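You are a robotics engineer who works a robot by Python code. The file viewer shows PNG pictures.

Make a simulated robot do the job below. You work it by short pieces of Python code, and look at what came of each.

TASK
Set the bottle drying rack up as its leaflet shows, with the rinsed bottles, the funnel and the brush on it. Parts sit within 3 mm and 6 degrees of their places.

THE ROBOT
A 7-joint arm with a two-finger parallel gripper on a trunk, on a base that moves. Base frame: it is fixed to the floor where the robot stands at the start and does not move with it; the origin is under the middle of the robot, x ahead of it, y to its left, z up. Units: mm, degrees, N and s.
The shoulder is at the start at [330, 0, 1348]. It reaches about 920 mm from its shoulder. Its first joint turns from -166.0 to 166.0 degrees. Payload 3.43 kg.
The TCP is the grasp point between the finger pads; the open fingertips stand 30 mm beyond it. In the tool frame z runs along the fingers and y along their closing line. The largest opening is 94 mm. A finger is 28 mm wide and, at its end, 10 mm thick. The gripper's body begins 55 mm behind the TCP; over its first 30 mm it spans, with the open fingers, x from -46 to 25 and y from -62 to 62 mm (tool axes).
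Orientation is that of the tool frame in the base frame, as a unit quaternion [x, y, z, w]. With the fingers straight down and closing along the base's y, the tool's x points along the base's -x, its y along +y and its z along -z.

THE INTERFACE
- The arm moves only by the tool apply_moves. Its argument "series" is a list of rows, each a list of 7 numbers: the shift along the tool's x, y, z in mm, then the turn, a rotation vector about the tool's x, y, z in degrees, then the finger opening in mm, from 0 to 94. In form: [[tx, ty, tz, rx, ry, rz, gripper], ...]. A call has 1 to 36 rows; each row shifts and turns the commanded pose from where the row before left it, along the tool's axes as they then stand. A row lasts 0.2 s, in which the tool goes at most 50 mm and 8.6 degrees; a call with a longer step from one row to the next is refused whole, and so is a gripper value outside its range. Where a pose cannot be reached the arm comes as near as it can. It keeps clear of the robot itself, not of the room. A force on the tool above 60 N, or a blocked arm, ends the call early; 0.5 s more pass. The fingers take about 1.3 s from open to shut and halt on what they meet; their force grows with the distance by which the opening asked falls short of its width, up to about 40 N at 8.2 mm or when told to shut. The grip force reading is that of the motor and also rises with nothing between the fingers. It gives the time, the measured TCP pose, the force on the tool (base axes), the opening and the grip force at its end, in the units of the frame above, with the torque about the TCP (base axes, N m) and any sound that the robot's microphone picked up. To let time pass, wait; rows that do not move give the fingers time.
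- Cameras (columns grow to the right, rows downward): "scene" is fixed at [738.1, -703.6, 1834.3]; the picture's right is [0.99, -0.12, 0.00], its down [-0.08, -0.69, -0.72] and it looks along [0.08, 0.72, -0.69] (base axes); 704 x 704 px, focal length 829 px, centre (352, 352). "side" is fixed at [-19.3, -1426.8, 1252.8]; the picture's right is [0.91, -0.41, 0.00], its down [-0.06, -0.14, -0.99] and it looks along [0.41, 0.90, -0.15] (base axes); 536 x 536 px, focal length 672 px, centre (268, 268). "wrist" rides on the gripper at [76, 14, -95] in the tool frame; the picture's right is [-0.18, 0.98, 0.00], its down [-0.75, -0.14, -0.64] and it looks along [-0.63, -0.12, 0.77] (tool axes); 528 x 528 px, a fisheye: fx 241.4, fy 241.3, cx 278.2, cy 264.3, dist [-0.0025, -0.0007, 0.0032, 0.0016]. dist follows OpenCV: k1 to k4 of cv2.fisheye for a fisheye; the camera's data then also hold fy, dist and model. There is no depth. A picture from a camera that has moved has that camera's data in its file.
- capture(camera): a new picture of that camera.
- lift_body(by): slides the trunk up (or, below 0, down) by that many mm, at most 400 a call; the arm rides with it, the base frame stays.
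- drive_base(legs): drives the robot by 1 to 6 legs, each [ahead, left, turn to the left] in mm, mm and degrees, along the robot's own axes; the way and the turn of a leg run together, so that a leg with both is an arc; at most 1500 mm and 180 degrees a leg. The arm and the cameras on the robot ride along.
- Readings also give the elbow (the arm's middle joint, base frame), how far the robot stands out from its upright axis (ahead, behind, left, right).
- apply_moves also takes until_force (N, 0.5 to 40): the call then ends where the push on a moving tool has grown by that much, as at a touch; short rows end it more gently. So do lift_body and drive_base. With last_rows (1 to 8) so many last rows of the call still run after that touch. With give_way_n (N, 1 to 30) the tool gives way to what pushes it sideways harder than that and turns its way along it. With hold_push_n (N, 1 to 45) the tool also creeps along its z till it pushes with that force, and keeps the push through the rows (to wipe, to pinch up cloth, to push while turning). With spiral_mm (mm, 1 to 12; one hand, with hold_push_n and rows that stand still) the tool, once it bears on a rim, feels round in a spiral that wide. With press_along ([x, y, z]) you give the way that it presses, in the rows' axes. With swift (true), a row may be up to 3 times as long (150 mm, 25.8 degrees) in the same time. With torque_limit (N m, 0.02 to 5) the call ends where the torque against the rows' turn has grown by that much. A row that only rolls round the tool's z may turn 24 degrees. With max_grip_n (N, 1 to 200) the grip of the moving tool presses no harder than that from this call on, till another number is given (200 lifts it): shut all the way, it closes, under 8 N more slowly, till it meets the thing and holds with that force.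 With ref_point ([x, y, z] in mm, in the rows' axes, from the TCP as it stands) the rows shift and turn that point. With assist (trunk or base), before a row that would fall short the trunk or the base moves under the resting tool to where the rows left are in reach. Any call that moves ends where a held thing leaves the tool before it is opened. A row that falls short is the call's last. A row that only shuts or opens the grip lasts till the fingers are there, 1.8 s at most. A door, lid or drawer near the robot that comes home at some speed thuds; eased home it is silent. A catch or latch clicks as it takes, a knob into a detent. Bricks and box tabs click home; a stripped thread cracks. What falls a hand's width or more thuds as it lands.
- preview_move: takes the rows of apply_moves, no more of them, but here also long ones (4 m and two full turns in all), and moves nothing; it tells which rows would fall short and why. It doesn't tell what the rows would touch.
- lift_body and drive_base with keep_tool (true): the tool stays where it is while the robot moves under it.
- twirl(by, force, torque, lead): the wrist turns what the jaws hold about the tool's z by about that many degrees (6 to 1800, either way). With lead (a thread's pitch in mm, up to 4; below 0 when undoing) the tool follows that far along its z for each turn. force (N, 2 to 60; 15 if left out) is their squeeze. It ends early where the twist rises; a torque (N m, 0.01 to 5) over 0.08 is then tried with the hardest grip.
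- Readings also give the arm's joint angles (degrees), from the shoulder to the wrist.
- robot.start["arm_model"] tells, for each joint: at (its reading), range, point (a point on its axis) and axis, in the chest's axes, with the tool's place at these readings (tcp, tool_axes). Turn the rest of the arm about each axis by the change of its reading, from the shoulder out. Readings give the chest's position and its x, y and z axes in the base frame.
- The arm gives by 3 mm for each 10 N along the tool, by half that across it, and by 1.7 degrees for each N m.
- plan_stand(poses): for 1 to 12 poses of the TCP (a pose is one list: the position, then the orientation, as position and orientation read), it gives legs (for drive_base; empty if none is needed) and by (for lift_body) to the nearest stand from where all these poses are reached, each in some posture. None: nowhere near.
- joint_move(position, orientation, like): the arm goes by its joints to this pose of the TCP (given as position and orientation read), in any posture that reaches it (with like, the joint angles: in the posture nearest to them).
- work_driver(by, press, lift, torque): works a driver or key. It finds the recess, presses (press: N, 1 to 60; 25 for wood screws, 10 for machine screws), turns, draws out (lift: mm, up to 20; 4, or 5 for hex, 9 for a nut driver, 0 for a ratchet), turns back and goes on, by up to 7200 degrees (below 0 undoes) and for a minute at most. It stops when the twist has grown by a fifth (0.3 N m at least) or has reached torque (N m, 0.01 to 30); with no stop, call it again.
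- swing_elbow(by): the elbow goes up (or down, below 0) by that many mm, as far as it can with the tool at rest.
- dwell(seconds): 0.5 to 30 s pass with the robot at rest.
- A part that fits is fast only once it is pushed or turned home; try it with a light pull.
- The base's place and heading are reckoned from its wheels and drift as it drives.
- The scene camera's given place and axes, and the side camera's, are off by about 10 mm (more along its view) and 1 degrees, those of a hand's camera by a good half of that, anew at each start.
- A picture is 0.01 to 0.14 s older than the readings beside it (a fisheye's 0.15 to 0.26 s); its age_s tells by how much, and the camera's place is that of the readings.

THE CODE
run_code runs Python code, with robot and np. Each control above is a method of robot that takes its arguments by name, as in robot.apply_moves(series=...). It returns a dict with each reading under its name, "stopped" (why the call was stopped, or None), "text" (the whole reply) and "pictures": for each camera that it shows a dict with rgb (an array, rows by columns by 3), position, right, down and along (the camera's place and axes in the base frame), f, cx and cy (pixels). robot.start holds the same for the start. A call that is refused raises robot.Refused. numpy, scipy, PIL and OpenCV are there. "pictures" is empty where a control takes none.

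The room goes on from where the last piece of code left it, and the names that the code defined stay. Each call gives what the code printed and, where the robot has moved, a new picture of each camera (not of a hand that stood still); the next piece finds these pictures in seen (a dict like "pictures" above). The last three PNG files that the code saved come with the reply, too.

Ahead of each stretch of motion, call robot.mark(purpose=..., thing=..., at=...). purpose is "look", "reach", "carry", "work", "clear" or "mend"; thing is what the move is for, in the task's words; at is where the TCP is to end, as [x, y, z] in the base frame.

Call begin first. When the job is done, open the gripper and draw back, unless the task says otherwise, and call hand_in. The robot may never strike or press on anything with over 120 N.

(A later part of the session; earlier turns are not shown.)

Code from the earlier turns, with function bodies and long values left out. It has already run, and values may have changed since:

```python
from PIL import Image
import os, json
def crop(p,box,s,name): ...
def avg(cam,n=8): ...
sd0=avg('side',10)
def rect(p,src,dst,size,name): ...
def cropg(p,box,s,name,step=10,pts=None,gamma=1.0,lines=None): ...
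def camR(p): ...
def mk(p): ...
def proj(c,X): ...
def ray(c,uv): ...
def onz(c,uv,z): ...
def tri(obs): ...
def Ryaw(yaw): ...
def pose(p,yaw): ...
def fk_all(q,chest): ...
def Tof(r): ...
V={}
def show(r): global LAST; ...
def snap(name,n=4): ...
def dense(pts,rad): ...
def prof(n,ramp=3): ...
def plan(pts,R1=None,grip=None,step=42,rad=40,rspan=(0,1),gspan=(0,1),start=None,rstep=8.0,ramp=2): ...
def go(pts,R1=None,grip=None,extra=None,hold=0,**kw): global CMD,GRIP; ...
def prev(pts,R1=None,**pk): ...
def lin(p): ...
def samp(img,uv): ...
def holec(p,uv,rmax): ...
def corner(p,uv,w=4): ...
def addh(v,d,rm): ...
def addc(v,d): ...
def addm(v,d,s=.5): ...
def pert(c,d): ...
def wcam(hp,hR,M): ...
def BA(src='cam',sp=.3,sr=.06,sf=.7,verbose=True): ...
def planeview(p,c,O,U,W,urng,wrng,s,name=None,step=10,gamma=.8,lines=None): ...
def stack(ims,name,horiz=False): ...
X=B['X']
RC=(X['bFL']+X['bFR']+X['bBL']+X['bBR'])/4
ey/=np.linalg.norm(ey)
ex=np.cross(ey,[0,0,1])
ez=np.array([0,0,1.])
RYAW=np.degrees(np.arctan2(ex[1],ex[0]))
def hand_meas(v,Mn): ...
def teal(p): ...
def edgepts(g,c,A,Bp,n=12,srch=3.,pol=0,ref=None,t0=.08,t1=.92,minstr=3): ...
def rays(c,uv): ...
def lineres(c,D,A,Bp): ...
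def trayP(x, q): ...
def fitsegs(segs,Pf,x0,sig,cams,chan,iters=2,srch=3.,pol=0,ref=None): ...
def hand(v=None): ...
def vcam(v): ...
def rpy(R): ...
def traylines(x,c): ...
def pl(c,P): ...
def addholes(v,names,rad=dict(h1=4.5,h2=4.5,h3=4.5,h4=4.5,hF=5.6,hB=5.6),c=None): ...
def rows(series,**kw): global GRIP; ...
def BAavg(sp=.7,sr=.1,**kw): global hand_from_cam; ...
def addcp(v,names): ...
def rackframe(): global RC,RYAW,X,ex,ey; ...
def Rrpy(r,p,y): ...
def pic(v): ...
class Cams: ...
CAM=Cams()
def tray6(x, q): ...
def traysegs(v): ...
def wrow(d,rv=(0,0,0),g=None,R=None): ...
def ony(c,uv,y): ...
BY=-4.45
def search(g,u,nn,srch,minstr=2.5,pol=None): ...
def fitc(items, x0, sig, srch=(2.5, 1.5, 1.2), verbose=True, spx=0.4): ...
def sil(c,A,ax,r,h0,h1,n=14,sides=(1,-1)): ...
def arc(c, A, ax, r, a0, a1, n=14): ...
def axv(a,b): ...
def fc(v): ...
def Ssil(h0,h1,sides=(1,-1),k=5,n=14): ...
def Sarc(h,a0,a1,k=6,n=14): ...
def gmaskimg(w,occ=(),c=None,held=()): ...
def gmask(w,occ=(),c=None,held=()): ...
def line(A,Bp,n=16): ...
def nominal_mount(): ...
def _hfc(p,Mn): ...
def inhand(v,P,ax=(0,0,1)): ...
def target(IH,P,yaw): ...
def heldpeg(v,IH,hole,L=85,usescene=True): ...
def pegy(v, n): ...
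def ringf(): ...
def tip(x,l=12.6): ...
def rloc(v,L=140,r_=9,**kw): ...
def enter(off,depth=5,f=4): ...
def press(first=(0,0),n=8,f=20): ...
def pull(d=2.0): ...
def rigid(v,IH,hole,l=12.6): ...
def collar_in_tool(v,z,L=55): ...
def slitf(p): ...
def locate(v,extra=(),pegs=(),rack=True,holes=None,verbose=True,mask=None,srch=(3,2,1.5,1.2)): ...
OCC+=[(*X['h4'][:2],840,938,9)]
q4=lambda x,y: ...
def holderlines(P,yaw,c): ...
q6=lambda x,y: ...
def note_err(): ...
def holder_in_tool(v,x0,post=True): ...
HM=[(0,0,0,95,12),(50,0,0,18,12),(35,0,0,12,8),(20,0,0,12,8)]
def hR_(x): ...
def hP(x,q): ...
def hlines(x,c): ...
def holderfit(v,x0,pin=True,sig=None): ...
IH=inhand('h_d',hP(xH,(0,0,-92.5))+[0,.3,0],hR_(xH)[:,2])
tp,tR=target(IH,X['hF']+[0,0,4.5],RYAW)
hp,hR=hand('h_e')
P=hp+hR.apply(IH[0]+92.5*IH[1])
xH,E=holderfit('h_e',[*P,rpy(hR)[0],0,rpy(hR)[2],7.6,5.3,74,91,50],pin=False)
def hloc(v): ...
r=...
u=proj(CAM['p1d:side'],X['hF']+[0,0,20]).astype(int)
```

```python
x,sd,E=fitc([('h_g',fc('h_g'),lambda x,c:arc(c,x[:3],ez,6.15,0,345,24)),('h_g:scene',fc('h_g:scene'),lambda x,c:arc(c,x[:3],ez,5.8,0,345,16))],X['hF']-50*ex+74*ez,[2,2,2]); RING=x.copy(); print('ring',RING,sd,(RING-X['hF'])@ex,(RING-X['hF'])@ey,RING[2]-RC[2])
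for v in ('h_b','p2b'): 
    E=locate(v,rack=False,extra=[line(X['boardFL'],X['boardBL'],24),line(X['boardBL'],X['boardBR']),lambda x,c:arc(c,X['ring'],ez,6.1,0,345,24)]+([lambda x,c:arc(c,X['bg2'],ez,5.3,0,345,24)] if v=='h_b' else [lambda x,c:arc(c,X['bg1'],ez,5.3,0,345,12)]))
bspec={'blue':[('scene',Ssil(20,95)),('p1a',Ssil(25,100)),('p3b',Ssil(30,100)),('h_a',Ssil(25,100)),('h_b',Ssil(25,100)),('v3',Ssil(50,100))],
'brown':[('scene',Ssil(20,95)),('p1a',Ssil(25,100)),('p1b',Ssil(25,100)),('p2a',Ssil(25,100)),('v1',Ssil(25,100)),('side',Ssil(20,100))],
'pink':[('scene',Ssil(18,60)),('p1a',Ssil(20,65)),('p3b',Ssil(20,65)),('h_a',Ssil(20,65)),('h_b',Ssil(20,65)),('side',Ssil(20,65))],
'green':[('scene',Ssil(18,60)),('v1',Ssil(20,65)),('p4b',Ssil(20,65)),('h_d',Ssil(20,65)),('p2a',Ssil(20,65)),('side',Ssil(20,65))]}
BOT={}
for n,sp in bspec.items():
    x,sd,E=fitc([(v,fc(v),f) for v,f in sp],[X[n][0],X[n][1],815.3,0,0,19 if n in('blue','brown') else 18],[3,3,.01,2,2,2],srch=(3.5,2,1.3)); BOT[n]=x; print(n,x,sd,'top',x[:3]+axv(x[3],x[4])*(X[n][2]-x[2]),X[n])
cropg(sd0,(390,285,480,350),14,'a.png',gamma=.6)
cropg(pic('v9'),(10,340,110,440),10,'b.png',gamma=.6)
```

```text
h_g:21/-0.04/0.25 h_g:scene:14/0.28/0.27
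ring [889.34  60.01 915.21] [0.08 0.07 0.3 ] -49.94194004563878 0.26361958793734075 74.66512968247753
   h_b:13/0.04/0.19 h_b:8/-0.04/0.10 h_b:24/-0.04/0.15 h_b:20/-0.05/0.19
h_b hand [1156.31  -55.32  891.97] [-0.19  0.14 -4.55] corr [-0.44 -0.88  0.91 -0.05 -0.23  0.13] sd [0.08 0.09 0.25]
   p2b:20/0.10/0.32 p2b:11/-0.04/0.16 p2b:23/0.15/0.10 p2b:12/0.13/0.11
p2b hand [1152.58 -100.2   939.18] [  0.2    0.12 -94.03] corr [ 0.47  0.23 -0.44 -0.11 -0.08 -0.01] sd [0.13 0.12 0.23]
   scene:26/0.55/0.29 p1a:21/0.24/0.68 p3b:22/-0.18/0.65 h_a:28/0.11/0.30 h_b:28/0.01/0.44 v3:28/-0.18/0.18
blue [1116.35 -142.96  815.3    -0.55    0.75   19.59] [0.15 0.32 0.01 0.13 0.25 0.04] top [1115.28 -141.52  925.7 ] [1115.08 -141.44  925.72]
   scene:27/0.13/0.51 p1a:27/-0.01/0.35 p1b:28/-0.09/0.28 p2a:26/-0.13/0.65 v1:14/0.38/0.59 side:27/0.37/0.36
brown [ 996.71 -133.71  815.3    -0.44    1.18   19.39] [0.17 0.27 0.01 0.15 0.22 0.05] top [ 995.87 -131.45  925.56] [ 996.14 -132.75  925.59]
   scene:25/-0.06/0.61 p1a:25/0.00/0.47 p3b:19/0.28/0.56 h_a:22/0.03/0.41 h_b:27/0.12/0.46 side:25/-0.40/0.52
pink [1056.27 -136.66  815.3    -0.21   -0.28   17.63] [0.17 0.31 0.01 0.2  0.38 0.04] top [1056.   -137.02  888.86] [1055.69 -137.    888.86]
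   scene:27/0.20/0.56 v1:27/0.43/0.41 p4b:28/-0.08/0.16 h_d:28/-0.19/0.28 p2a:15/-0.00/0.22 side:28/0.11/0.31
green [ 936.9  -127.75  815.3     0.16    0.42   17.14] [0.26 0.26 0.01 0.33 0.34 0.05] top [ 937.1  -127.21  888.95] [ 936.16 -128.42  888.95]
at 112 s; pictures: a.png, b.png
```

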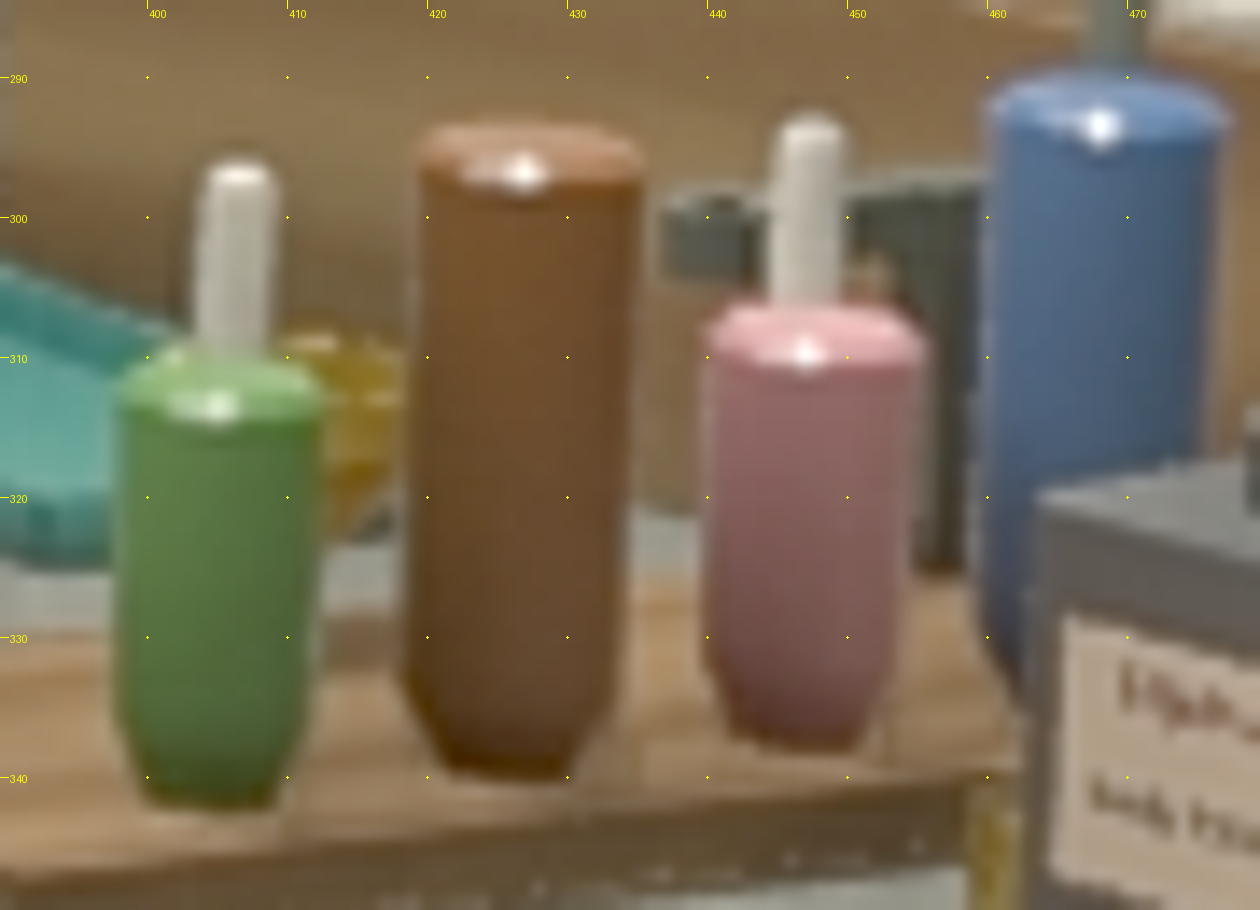

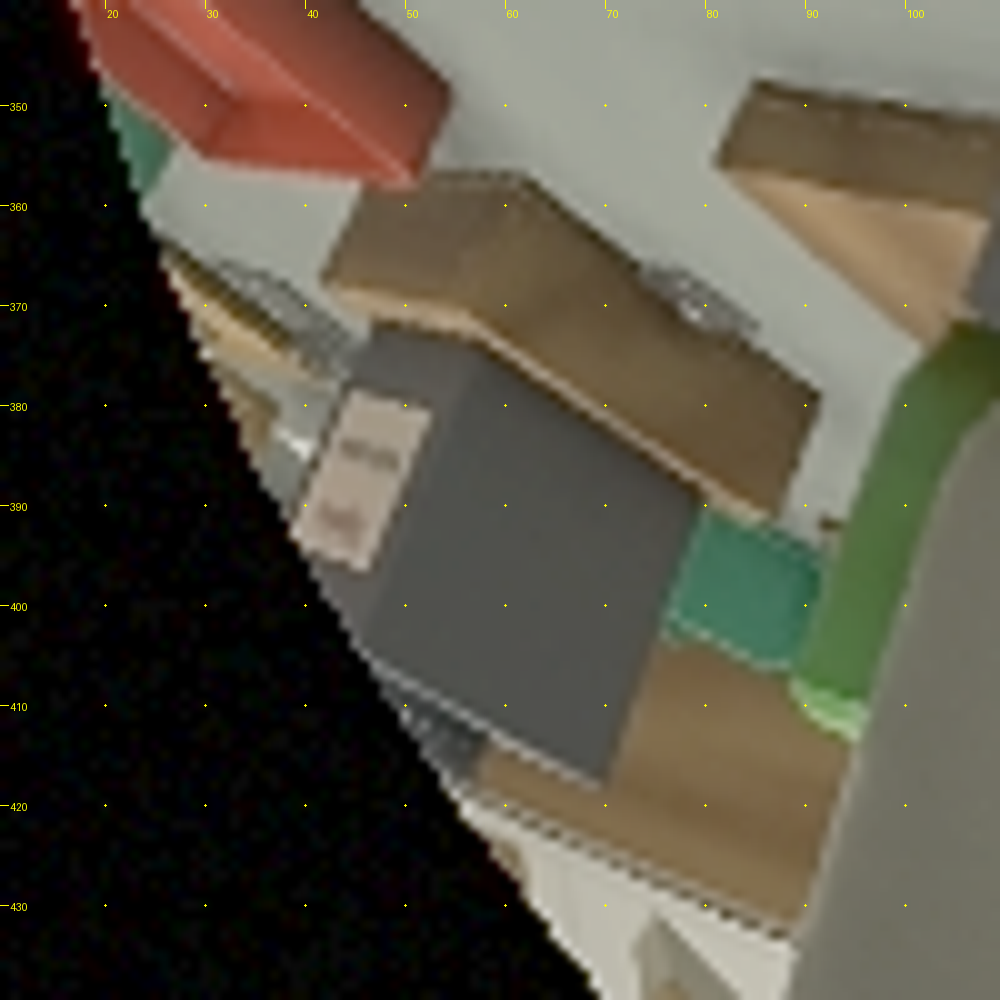

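```python
OCC+=[(*X['hF'][:2],840,917,11),(*RING[:2],900,915,12),(*(RING+25*ex)[:2],903,915,14)]
robot.mark(purpose='clear',thing='funnel arm',at=[939,61,970])
r=rows([wrow([0,0,0],g=32)])
hp,hR=hand(); q=X['blue']
robot.mark(purpose='reach',thing='blue bottle',at=[q[0],q[1],914])
r=go([[hp[0],hp[1],1000],[q[0],q[1],1005],[q[0],q[1],972]],Ryaw(BY),grip=58,start=(hp,hR),rad=[(40,45),(60,25)],step=42,ramp=2,rspan=(.2,.8),gspan=(.2,.7))
snap('b1a')
def topfit(v,n,r):
    q=X[n]; m=dict(mask=gmask(V[v]['w']))
    it=[(v,fc(v),lambda x,c:arc(c,np.r_[x[:2],q[2]],ez,x[2],-60,60,12),m),(v,fc(v),lambda x,c:arc(c,np.r_[x[:2],q[2]-2],ez,r,95,265,20),m),(v,fc(v),lambda x,c:sil(c,np.r_[x[:2],q[2]],ez,r,-55,-5),m)]
    x,sd,E=fitc(it,[q[0],q[1],r-2],[3,3,.3],srch=(5,3,1.5)); print(n,'seen at',x,'shift',x[:2]-q[:2]); return x[:2],E[v]
c2,E=topfit('b1a','blue',19.8)
cropg(pic('b1a'),(170,100,380,300),5,'c.png',step=0,gamma=.7,pts=E)
```

```text
t 113.5 p [939.8  61.  914.2] rpy [0.01 1.72 0.69] F [-0.4, -0.9, -0.2] T [0.01, 0.0, 0.0] w 32.1 gf 0.1 stop None
   q [-80.0, 55.9, 104.8, 113.6, -54.2, -93.1, -38.5] elbow [704.5, 292.3, 1133.5] chest [617.5, -0.2, 1347.9]
    {'mean force': [-0.17, 0.12, -0.86], "joints allow a turn about the tool's z of": [180.0, -160.0]}
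t 116.2 p [1115.4 -143.7  972.5] rpy [ 0.11  0.12 -4.36] F [-0.3, 0.9, 0.4] T [0.01, -0.03, 0.01] w 59.5 gf 0.2 stop None
   q [-29.0, 63.9, 84.3, 80.8, -63.3, -91.2, -46.0] elbow [926.1, 130.8, 1187.2] chest [617.6, -0.2, 1347.9]
    {"joints allow a turn about the tool's z of": [220.0, -150.0]}
   rows 11 miss [ 0.32 -2.26  0.5 ] [0.12 0.11 0.09]
b1a cam in tool [ 77.19  15.68 -93.41]
   b1a:12/-0.34/0.18 b1a:20/-0.56/0.36 b1a:24/0.12/0.45
blue seen at [1115.96 -140.64   20.02] shift [0.88 0.8 ]
at 116 s; pictures: scene, wrist, side, c.png
```

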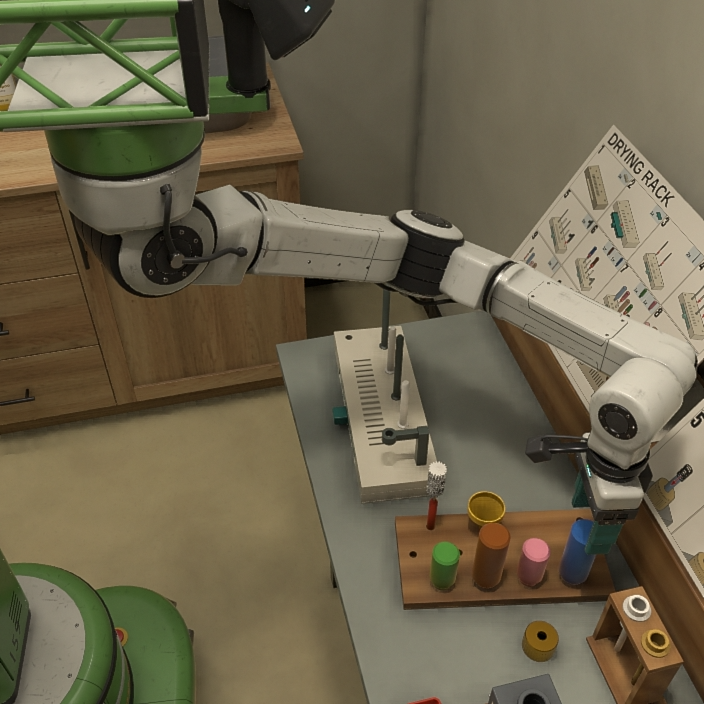

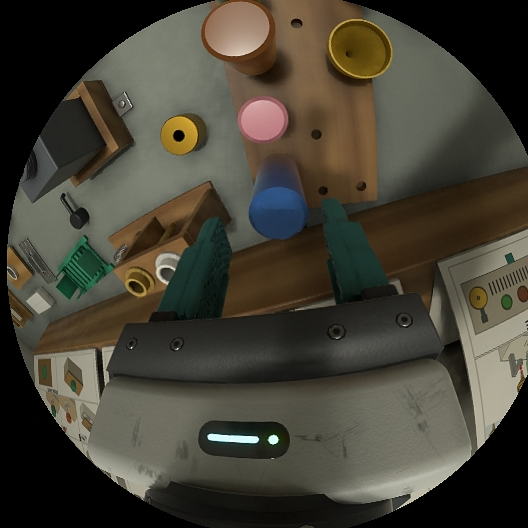

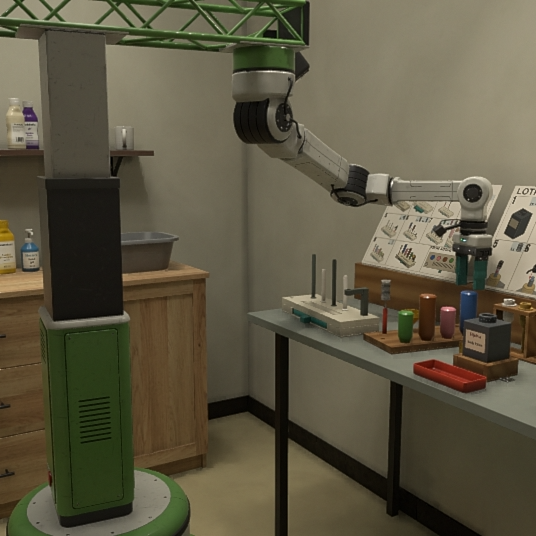

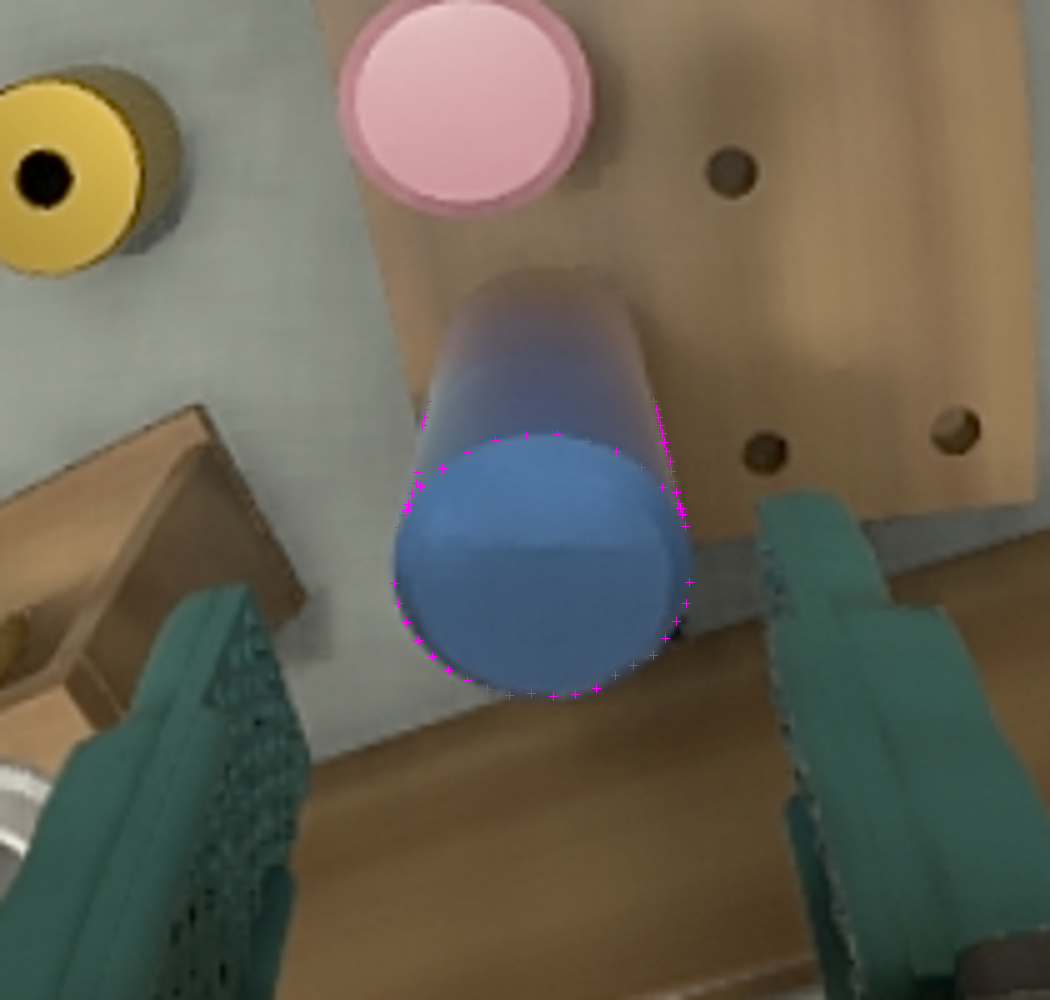

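```python
def topfit(v,n,r,top=None):
    q=X[n] if top is None else top; m=dict(mask=gmask(V[v]['w']))
    it=[(v,fc(v),lambda x,c:arc(c,np.r_[x[:2],q[2]-2.3],ez,x[2],0,350,36),m),(v,fc(v),lambda x,c:sil(c,np.r_[x[:2],q[2]],ez,x[2],-50,-5,8),m)]
    x,sd,E=fitc(it,[q[0],q[1],r],[3,3,.3],srch=(5,3,1.5)); print(n,'seen at',x,'shift',x[:2]-q[:2]); return x[:2],E[v]
c2,E=topfit('b1a','blue',20)
tg=np.r_[c2,914]
r=go([tg+[0,0,35],tg],Ryaw(BY),grip=58,start=hand('b1a'),step=22,rad=10)
snap('b1b'); c2,E=topfit('b1b','blue',20); hp,hR=hand('b1b'); o=hR.inv().apply(np.r_[c2,hp[2]-10]-hp); print(o)
assert abs(o[1])<5 and abs(o[0])<5
r=rows([[o[0]*.7,o[1]*.85,0,0,0,0,49],[0,0,0,0,0,0,0]],max_grip_n=16)
snap('b1c'); c2,E=topfit('b1c','blue',20); hp,hR=hand('b1c'); o=hR.inv().apply(np.r_[c2,hp[2]-10]-hp); print(o)
cropg(pic('b1c'),(170,100,380,320),5,'c.png',step=0,gamma=.7,pts=E)
```

```text
b1a:36/-0.00/0.31 b1a:14/0.19/0.46
blue seen at [1116.55 -140.84   20.01] shift [1.47 0.6 ]
t 117.5 p [1115.3 -137.7  916.9] rpy [-0.35  0.1  -4.7 ] F [0.0, 0.1, -0.4] T [-0.01, 0.0, -0.01] w 59.5 gf 0.0 stop None
   q [-29.3, 60.2, 87.1, 75.9, -60.7, -85.4, -42.3] elbow [915.9, 125.0, 1165.9] chest [617.6, -0.2, 1347.8]
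    {"joints allow a turn about the tool's z of": [220.0, -160.0]}
   rows 4 miss [-1.25  3.14  2.9 ] [-0.34  0.13 -0.25]
b1b cam in tool [ 75.48  17.32 -93.07]
   b1b:25/-0.02/0.32 b1b:11/0.15/0.51
blue seen at [1117.   -141.61   20.25] shift [ 1.92 -0.17]
[-1.79 -4.55 10.02]
t 119.1 p [1115.4 -141.6  916.7] rpy [-0.34 -0.13 -4.93] F [-0.1, -0.8, 0.8] T [-0.01, 0.0, -0.02] w 39.8 gf 14.4 stop None
   q [-28.6, 60.2, 86.8, 75.6, -60.4, -85.3, -42.5] elbow [918.0, 121.1, 1164.5] chest [617.5, -0.3, 1347.9]
    {"joints allow a turn about the tool's z of": [220.0, -160.0]}
b1c cam in tool [ 74.24  15.51 -94.26]
   b1c:18/-0.05/0.41 b1c:1/0.89/0.00
blue seen at [1116.97 -142.2    20.18] shift [ 1.89 -0.76]
[-0.64 -0.42 10.  ]
at 119 s; pictures: scene, wrist, side, c.png
```

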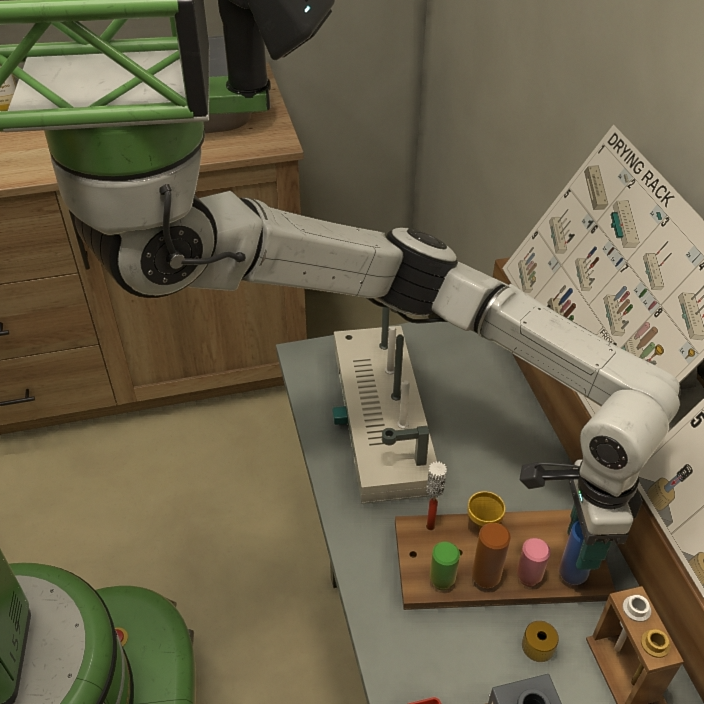

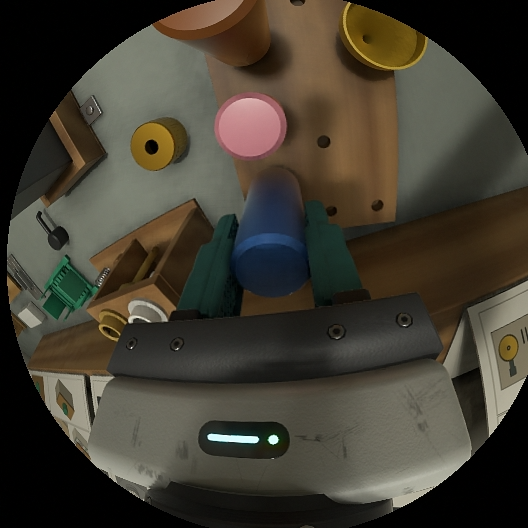

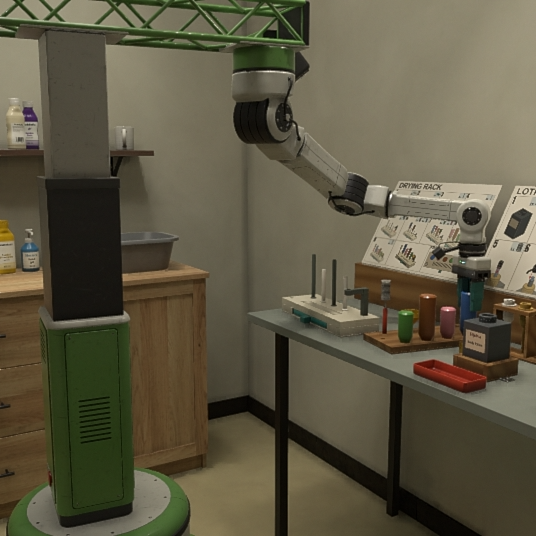

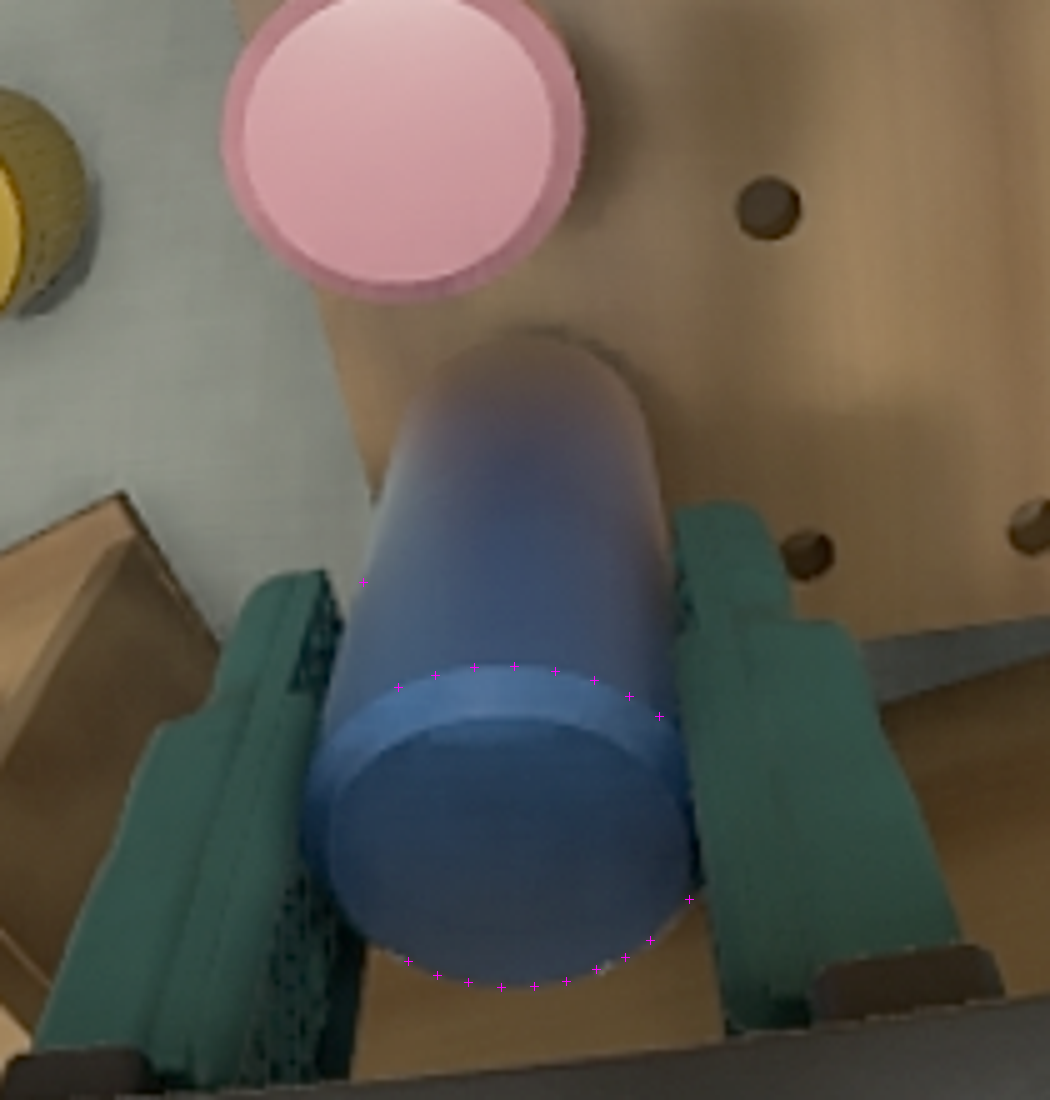

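```python
IH=inhand('b1c',np.r_[c2,800.5]); print(IH)
PT={h:X[h]+[0,0,134 if h in('h1','h3') else 97] for h in ('h1','h2','h3','h4')}
tp,tR=target(IH,PT['h1']+[0,0,14],BY); print(tp,rpy(tR))
path=[[hp[0],hp[1],1040],[tp[0]+10,tp[1]-20,1135],tp]
rw,_=plan(path,tR,start=(hp,hR),rad=[(70,70),(60,25)],step=42,ramp=3); t=robot.preview_move(series=rw)['text']; print(t); assert t.startswith('every row')
robot.mark(purpose='carry',thing='blue bottle',at=(tp-[0,0,137]).tolist())
r=go(path,tR,start=(hp,hR),rad=[(70,70),(60,25)],step=42,ramp=3)
snap('b1d')
def bloc(v,r_=20,verbose=False): return locate(v,mask=gmask(V[v]['w'],OCC,vcam(v),held=[(0,0,-15,100,r_+1)]),verbose=verbose)
E=bloc('b1d',verbose=True); off=rigid('b1d',IH,PT['h1'],0)
def three(v,P,s1=9,s2=12):
    u=proj(CAM[v+':scene'],P).astype(int); cropg(pic(v+':scene'),(u[0]-40,u[1]-70,u[0]+40,u[1]+30),s1,'b.png',gamma=.7)
    u=proj(CAM[v+':side'],P).astype(int); cropg(pic(v+':side'),(u[0]-30,u[1]-55,u[0]+30,u[1]+20),s2,'c.png',gamma=.7)
    stack([Image.open('b.png').copy(),Image.open('c.png').copy()],'b.png',True); os.remove('c.png')
cropg(pic('b1d'),(120,70,420,320),4.5,'a.png',step=0,gamma=.8,pts=E); three('b1d',PT['h1'])
```

```text
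(array([ -0.41,   0.06, 115.99]), array([-0., -0., -1.]))
[ 922.42  318.15 1104.54] [-0.26 -0.13 -4.45]
every row is in reach
t 123.1 p [ 921.7  315.3 1105.6] rpy [-0.34 -0.01 -4.36] F [-0.6, 0.0, -0.2] T [-0.01, -0.01, -0.02] w 39.6 gf 14.2 stop None
   q [-99.1, 80.1, 87.0, 103.8, -81.4, -95.2, 0.2] elbow [596.4, 365.9, 1286.6] chest [616.8, -0.7, 1348.2]
    {"joints allow a turn about the tool's z of": [170.0, -170.0]}
   rows 18 miss [-0.72 -2.85  1.06] [-0.08  0.12  0.09]
b1d cam in tool [ 74.8   15.3  -94.31]
   b1d:24/0.02/0.12 b1d:9/0.19/0.11 b1d:7/-0.04/0.06 b1d:20/-0.00/0.13 b1d:30/0.02/0.08 b1d:96/-0.37/0.27
b1d hand [ 922.29  314.62 1105.63] [-0.47 -0.04 -4.36] corr [-0.12 -0.48  0.16 -0.16  0.02 -0.02] sd [0.41 0.33 0.31]
  rigid tip-hole [-0.34 -3.94 15.1 ] tilt [0.1 0.2]
at 123 s; pictures: scene, wrist, side, a.png, b.png
```

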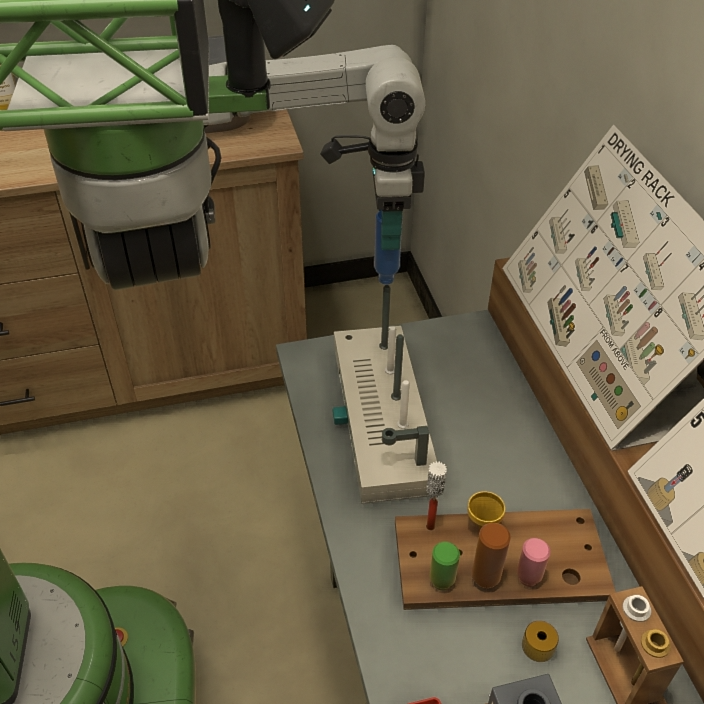

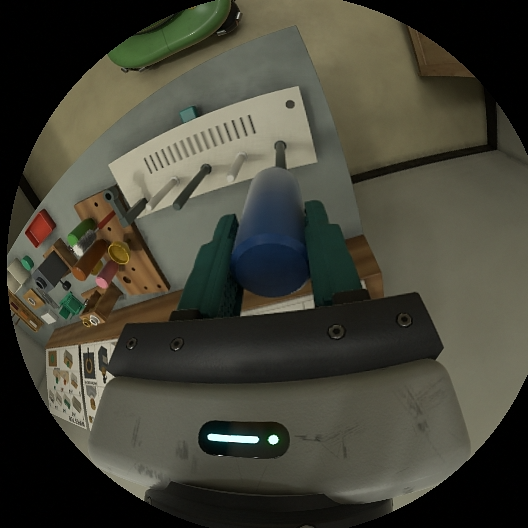

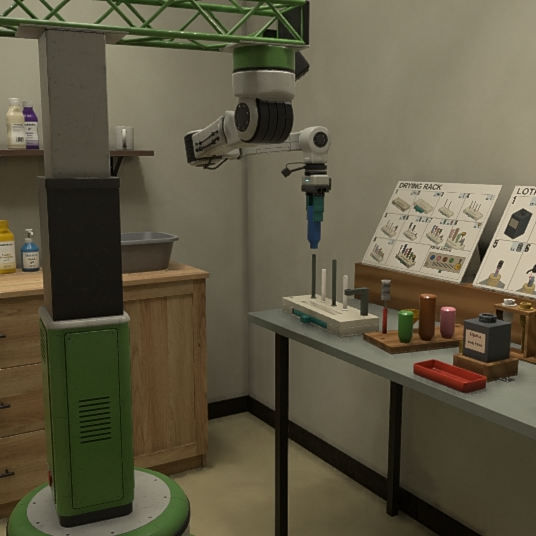

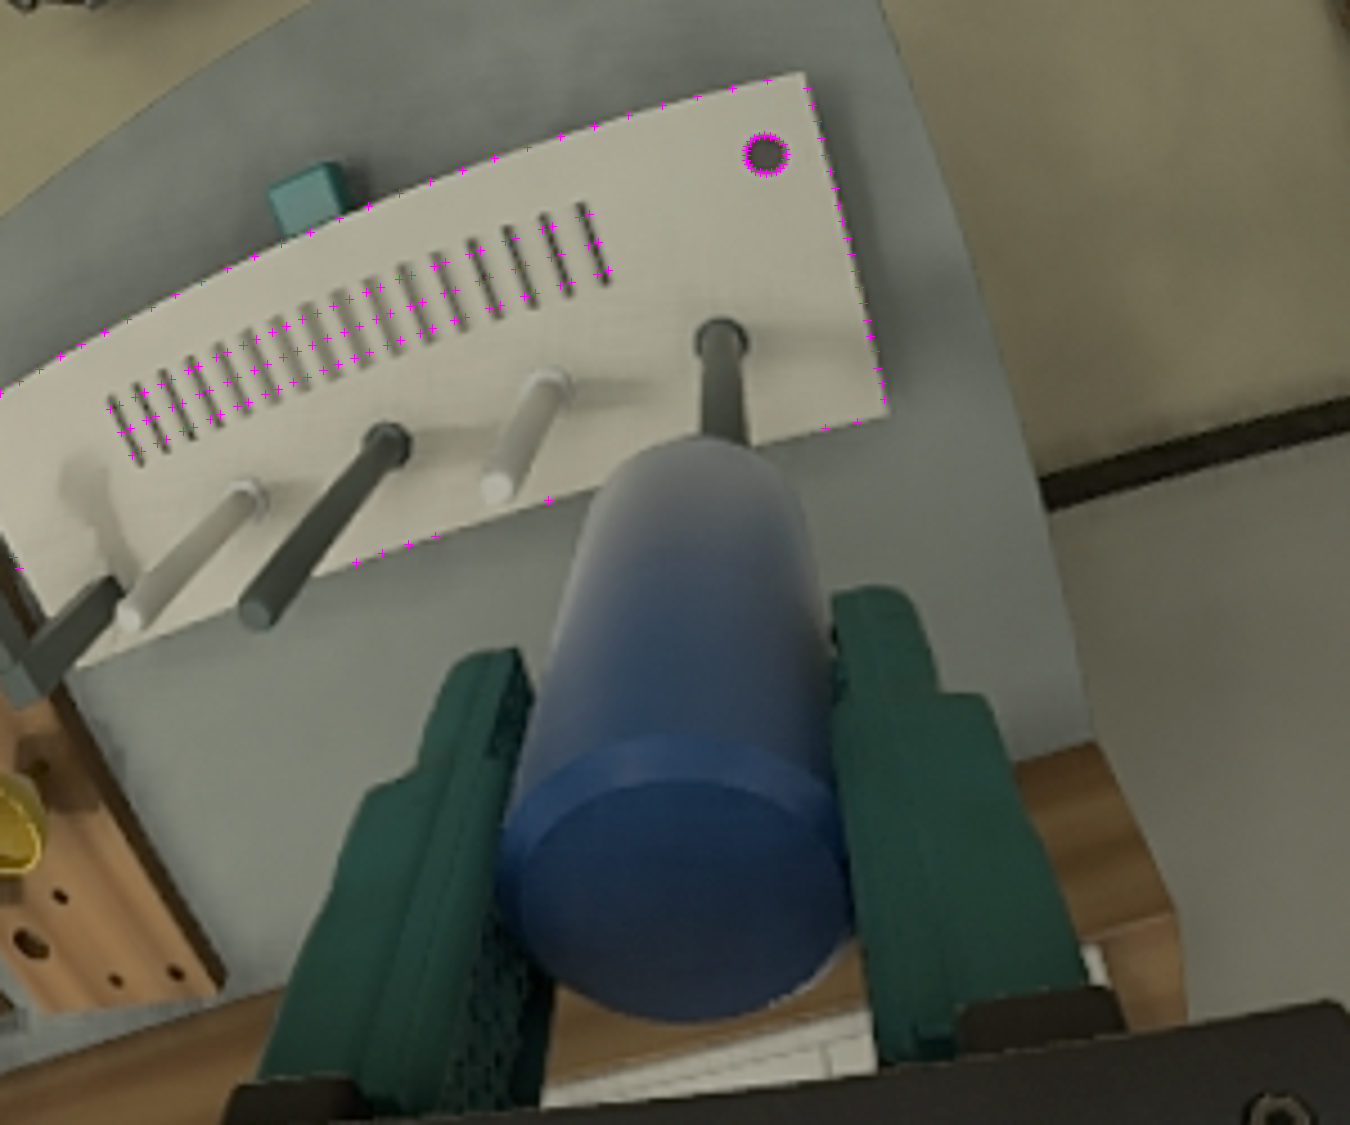

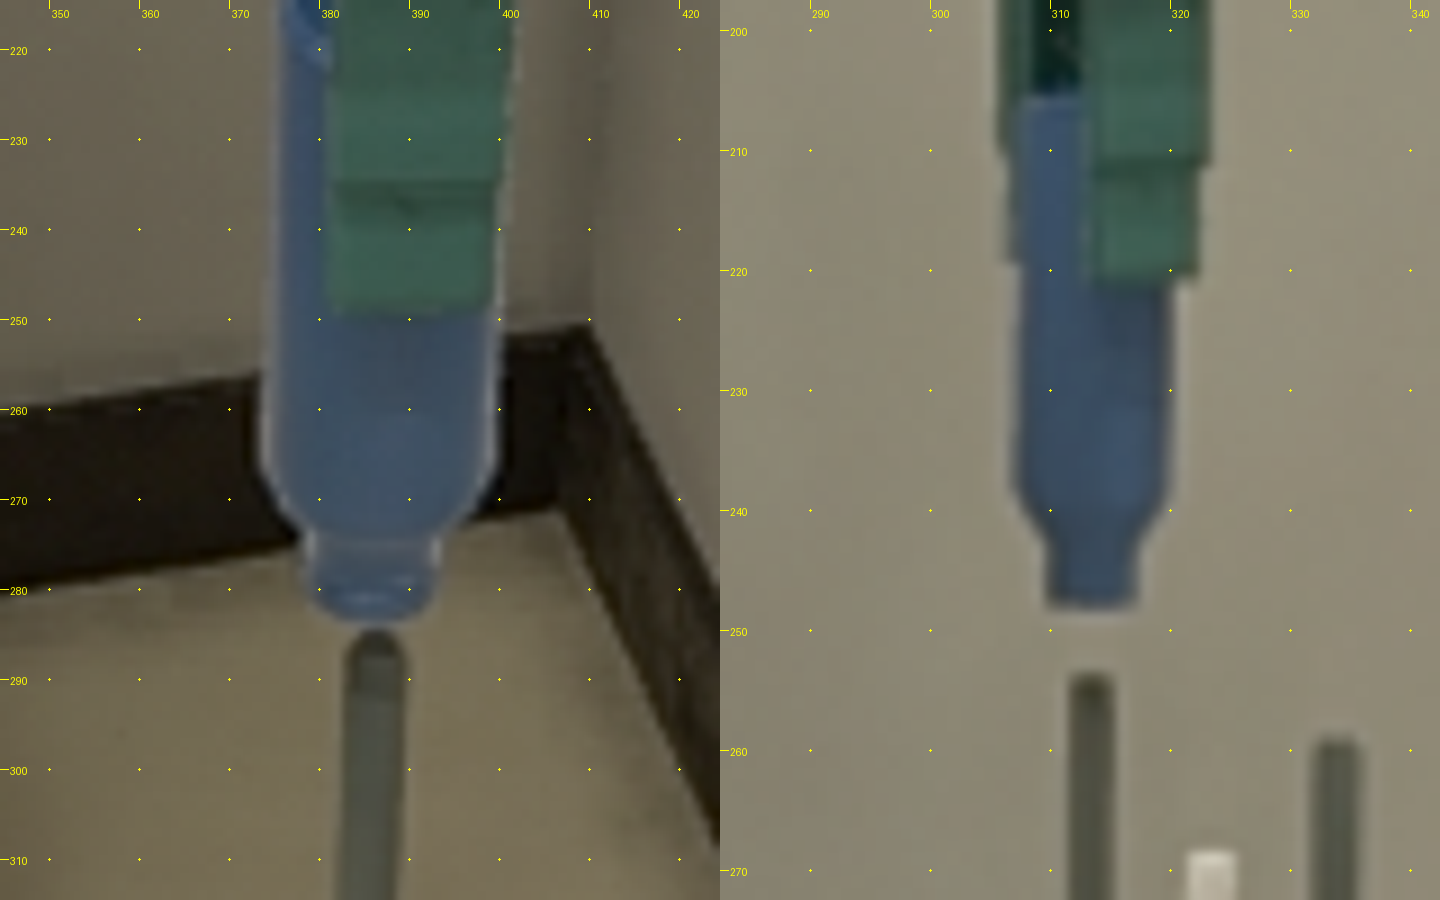

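```python
def heldbottle(v,IH,h,r_=20,Lb=125,views=('scene','side')):
    hp,hR=hand(v); P=hp+hR.apply(IH[0]); a=hR.apply(IH[1]); t=np.degrees(a[:2]/a[2]); m=dict(mask=gmask(V[v]['w']))
    it=[(v,fc(v),Ssil(35,Lb-20),m),(v,fc(v),Sarc(Lb-2.3,0,350,k=5,n=36),m)]
    for k in views:
        s=v+':'+k; it+=[(s,fc(s),Ssil(35,Lb-45,n=10 if k=='scene' else 5)),(s,fc(s),Ssil(2,10,k=6,n=4 if k=='scene' else 2))]
    x,sd,E=fitc(it,[*P,*t,r_,11],[2,2,.5,.7,.7,.3,.5]); print('  mouth-peg',x[:3]-PT[h],'tilt',x[3:5],'r',x[5:],'sd',sd[:2]); return x
def rackpeg(h,views):
    L=PT[h][2]-X[h][2]
    x,sd,E=fitc([(v,fc(v),Ssil(20,L-6)) for v in views],[*X[h],0,0,5.9],[.3,.3,.01,1,1,.3]); print(h,'tilt',x[3:5],'top',x[:3]+axv(x[3],x[4])*L-PT[h])
rackpeg('h1',['b1d:scene','b1d:side','p3d','p2d','h_d']); rackpeg('h3',['b1d:scene','b1d','p4d','h_d']); rackpeg('h2',['b1d','p4d','h_d']); rackpeg('h4',['b1d','h_d','h_g'])
x=heldbottle('b1d',IH,'h1')
```

```text
b1d:scene:28/0.06/0.52 b1d:side:28/0.13/0.44 p3d:25/0.05/0.21 p2d:26/-0.12/0.27 h_d:4/0.01/0.20
h1 tilt [0.04 0.17] top [-0.08  0.17 -0.  ]
   b1d:scene:28/0.07/0.43 b1d:28/-0.04/0.07 p4d:25/0.19/0.29 h_d:27/-0.23/0.12
h3 tilt [0.38 0.75] top [ 1.22  2.15 -0.01]
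   b1d:9/-0.50/0.71 p4d:27/0.11/0.38 h_d:20/0.06/0.35
h2 tilt [ 0.46 -0.99] top [ 0.43 -2.03 -0.02]
   b1d:28/0.13/0.21 h_d:26/-0.05/0.18 h_g:28/-0.04/0.17
h4 tilt [ 0.21 -0.07] top [ 0.42 -0.15 -0.  ]
   b1d:13/0.04/0.10 b1d:16/0.03/0.45 b1d:scene:12/-0.09/0.55 b1d:scene:8/-0.15/0.69 b1d:side:10/0.39/0.10 b1d:side:4/0.03/0.05
  mouth-peg [-1.5  -3.95 15.63] tilt [0.57 0.21] r [20.3  11.21] sd [0.2  0.18]
at 123 s; pictures: none, as the robot has not moved
```

```python
IH=inhand('b1d',x[:3]+[.3,0,0],axv(.45,.2))
def goto_obj(v,IH,P,yaw,via=None,**kw):
    tp,tR=target(IH,P,yaw); pts=[tp] if via is None else [tp+[0,0,via],tp]
    return go(pts,tR,start=hand(v),**kw)
r=goto_obj('b1d',IH,PT['h1']-[0,0,14],BY,via=21,step=5,ramp=0,rad=3,rspan=(0,.35),until_force=3)
snap('b1e'); E=bloc('b1e'); off=rigid('b1e',IH,PT['h1'],0)
```

```text
t 124.9 p [ 921.7  319.1 1075.9] rpy [ 0.13 -0.45 -4.24] F [-0.3, 0.0, -0.1] T [0.01, -0.01, 0.01] w 39.6 gf 14.2 stop None
   q [-99.9, 77.5, 89.3, 103.3, -77.8, -93.0, 1.3] elbow [592.6, 362.1, 1270.0] chest [616.8, -0.7, 1348.2]
    {"joints allow a turn about the tool's z of": [170.0, -180.0]}
   rows 7 miss [-0.89  0.93 -0.11] [ 0.37 -0.01  0.21]
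b1e cam in tool [ 75.9   15.49 -93.67]
b1e hand [ 921.82  319.4  1075.79] [ 0.04 -0.48 -4.33] corr [-0.03  0.4   0.33 -0.1   0.   -0.09] sd [0.37 0.28 0.29]
  rigid tip-hole [ -0.69   1.79 -14.22] tilt [-0.03 -0.28]
at 125 s; pictures: scene, wrist, side
```

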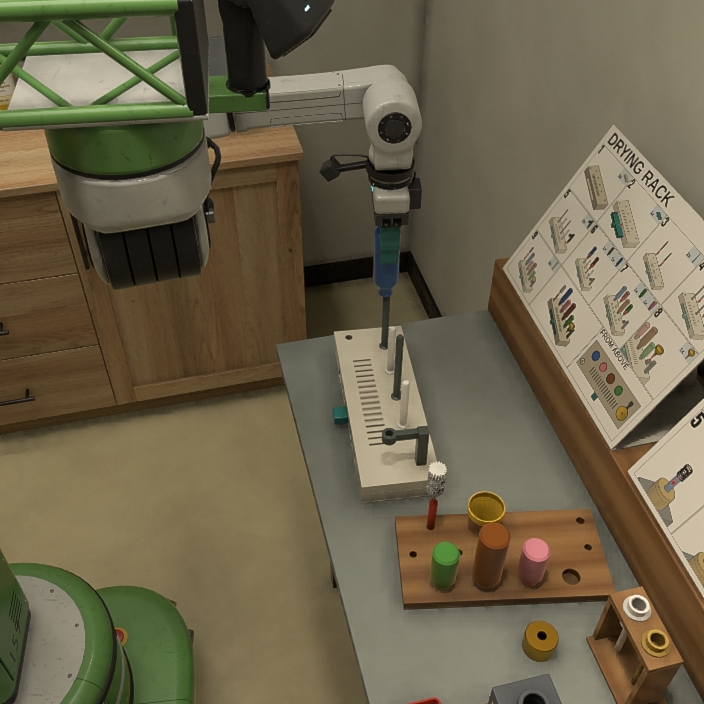

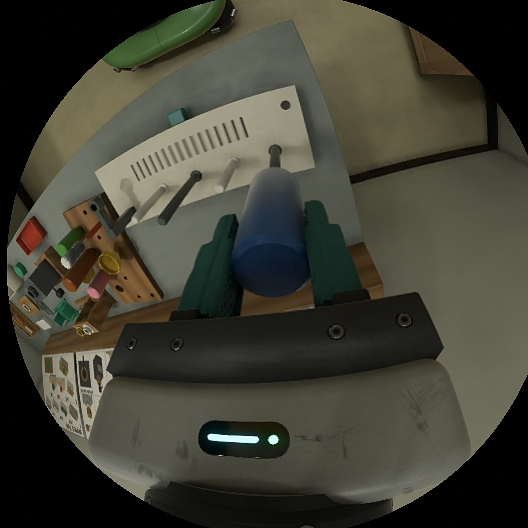

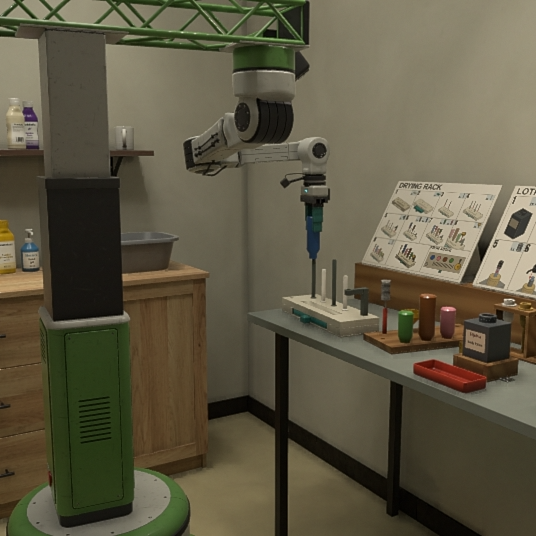

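```python
r=goto_obj('b1e',IH,PT['h1']-[0,0,108],BY,via=80,step=18,ramp=2,rad=5,rspan=(0,.3))
snap('b1f'); E=bloc('b1f'); off=rigid('b1f',IH,PT['h1'],0); x=heldbottle('b1f',IH,'h1')
```

```text
t 127.2 p [922.9 318.2 981.4] rpy [-0.33 -0.47 -4.36] F [-0.4, 1.2, -1.5] T [-0.02, -0.01, 0.01] w 39.6 gf 14.9 stop None
   q [-100.0, 70.6, 96.7, 98.4, -70.1, -86.0, 4.2] elbow [593.3, 350.5, 1217.2] chest [618.0, -0.7, 1347.3]
    {"joints allow a turn about the tool's z of": [170.0, -190.0]}
   rows 8 miss [ 0.31  0.03 -0.61] [-0.09  0.01  0.09]
b1f cam in tool [ 76.54  15.23 -95.22]
b1f hand [923.15 317.94 980.39] [-0.04 -0.49 -4.39] corr [ 0.48 -0.09 -1.29  0.21 -0.04  0.  ] sd [0.24 0.13 0.2 ]
  rigid tip-hole [   0.64    0.16 -109.62] tilt [-0.03 -0.19]
   b1f:11/-0.09/0.32 b1f:19/-0.10/0.30 b1f:scene:12/0.66/0.23 b1f:scene:4/0.11/0.23 b1f:side:10/0.23/0.41 b1f:side:4/0.08/0.30
  mouth-peg [  -0.36    0.6  -108.43] tilt [-0.06 -0.2 ] r [19.92 10.58] sd [0.27 0.21]
at 127 s; pictures: scene, wrist, side
```

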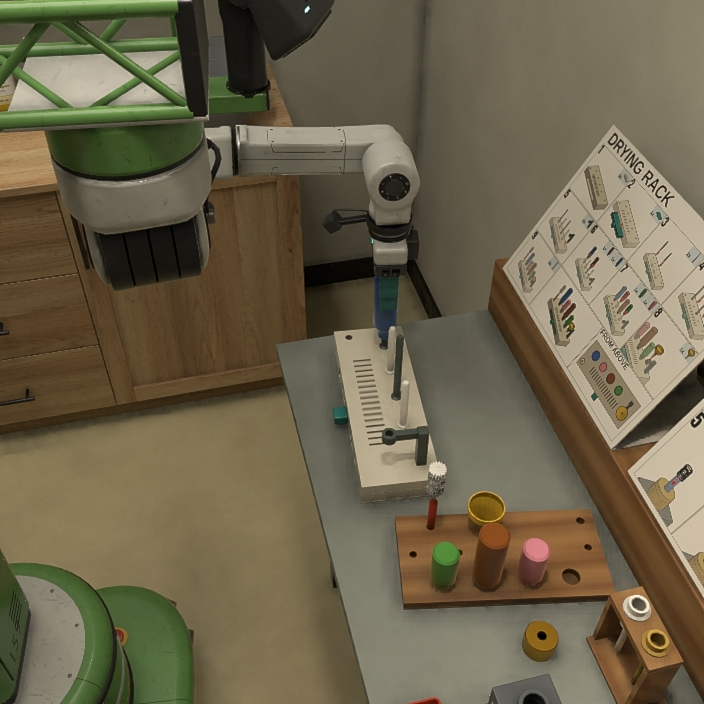

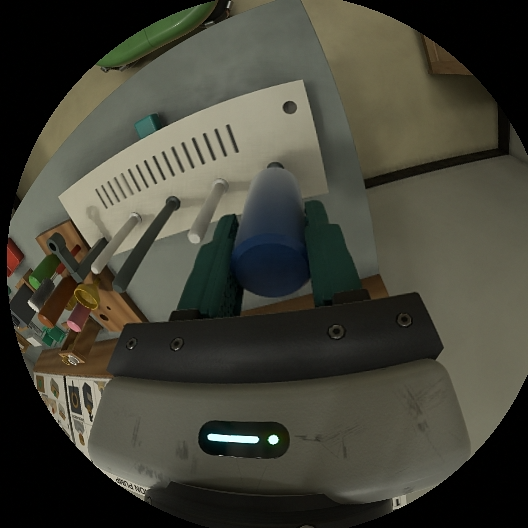

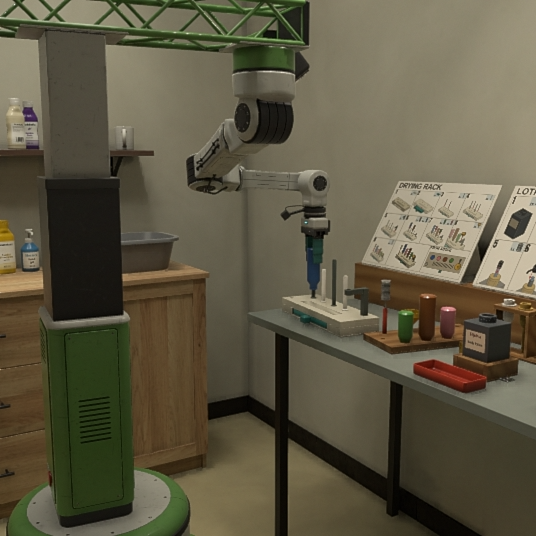

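```python
r=rows([wrow([-.1,-.2,-3])]+[wrow([0,0,-3])]*2+[wrow([0,0,-1.8])]*10,until_force=3)
snap('b1g'); E=bloc('b1g'); off=rigid('b1g',IH,PT['h1'],0); x=heldbottle('b1g',IH,'h1'); three('b1g',X['h1']+[0,0,30])
```

```text
t 129.3 p [922.8 316.6 966.2] rpy [-0.33 -0.47 -4.36] F [0.4, -0.8, 1.0] T [0.02, -0.01, 0.01] w 39.6 gf 14.4 stop stopped in row 8: the force on the tool changed by as much as was asked; the commanded pose now lies on the row's line, as far along as the tool got
   q [-99.9, 69.2, 97.7, 97.2, -68.7, -85.0, 4.7] elbow [596.0, 345.3, 1210.2] chest [617.9, -0.7, 1347.3]
    {"joints allow a turn about the tool's z of": [170.0, -200.0], 'stopped in row 8': "the force on the tool changed by as much as was asked; the commanded pose now lies on the row's line, as far along as the tool got"}
b1g cam in tool [ 75.22  14.94 -94.61]
b1g hand [923.81 317.51 965.6 ] [-0.42 -0.52 -4.39] corr [ 0.56  1.28 -0.59 -0.13 -0.03 -0.04] sd [0.21 0.12 0.19]
  rigid tip-hole [   1.29   -1.04 -124.4 ] tilt [-0.03  0.19]
   b1g:8/-0.22/0.53 b1g:19/-0.07/0.23 b1g:scene:13/0.79/0.28 b1g:scene:8/-0.46/0.46 b1g:side:9/0.03/0.25 b1g:side:4/0.44/0.46
  mouth-peg [   2.72   -1.41 -124.38] tilt [-0.71  0.44] r [20.06 11.83] sd [0.24 0.27]
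at 129 s; pictures: scene, wrist, side, b.png
```

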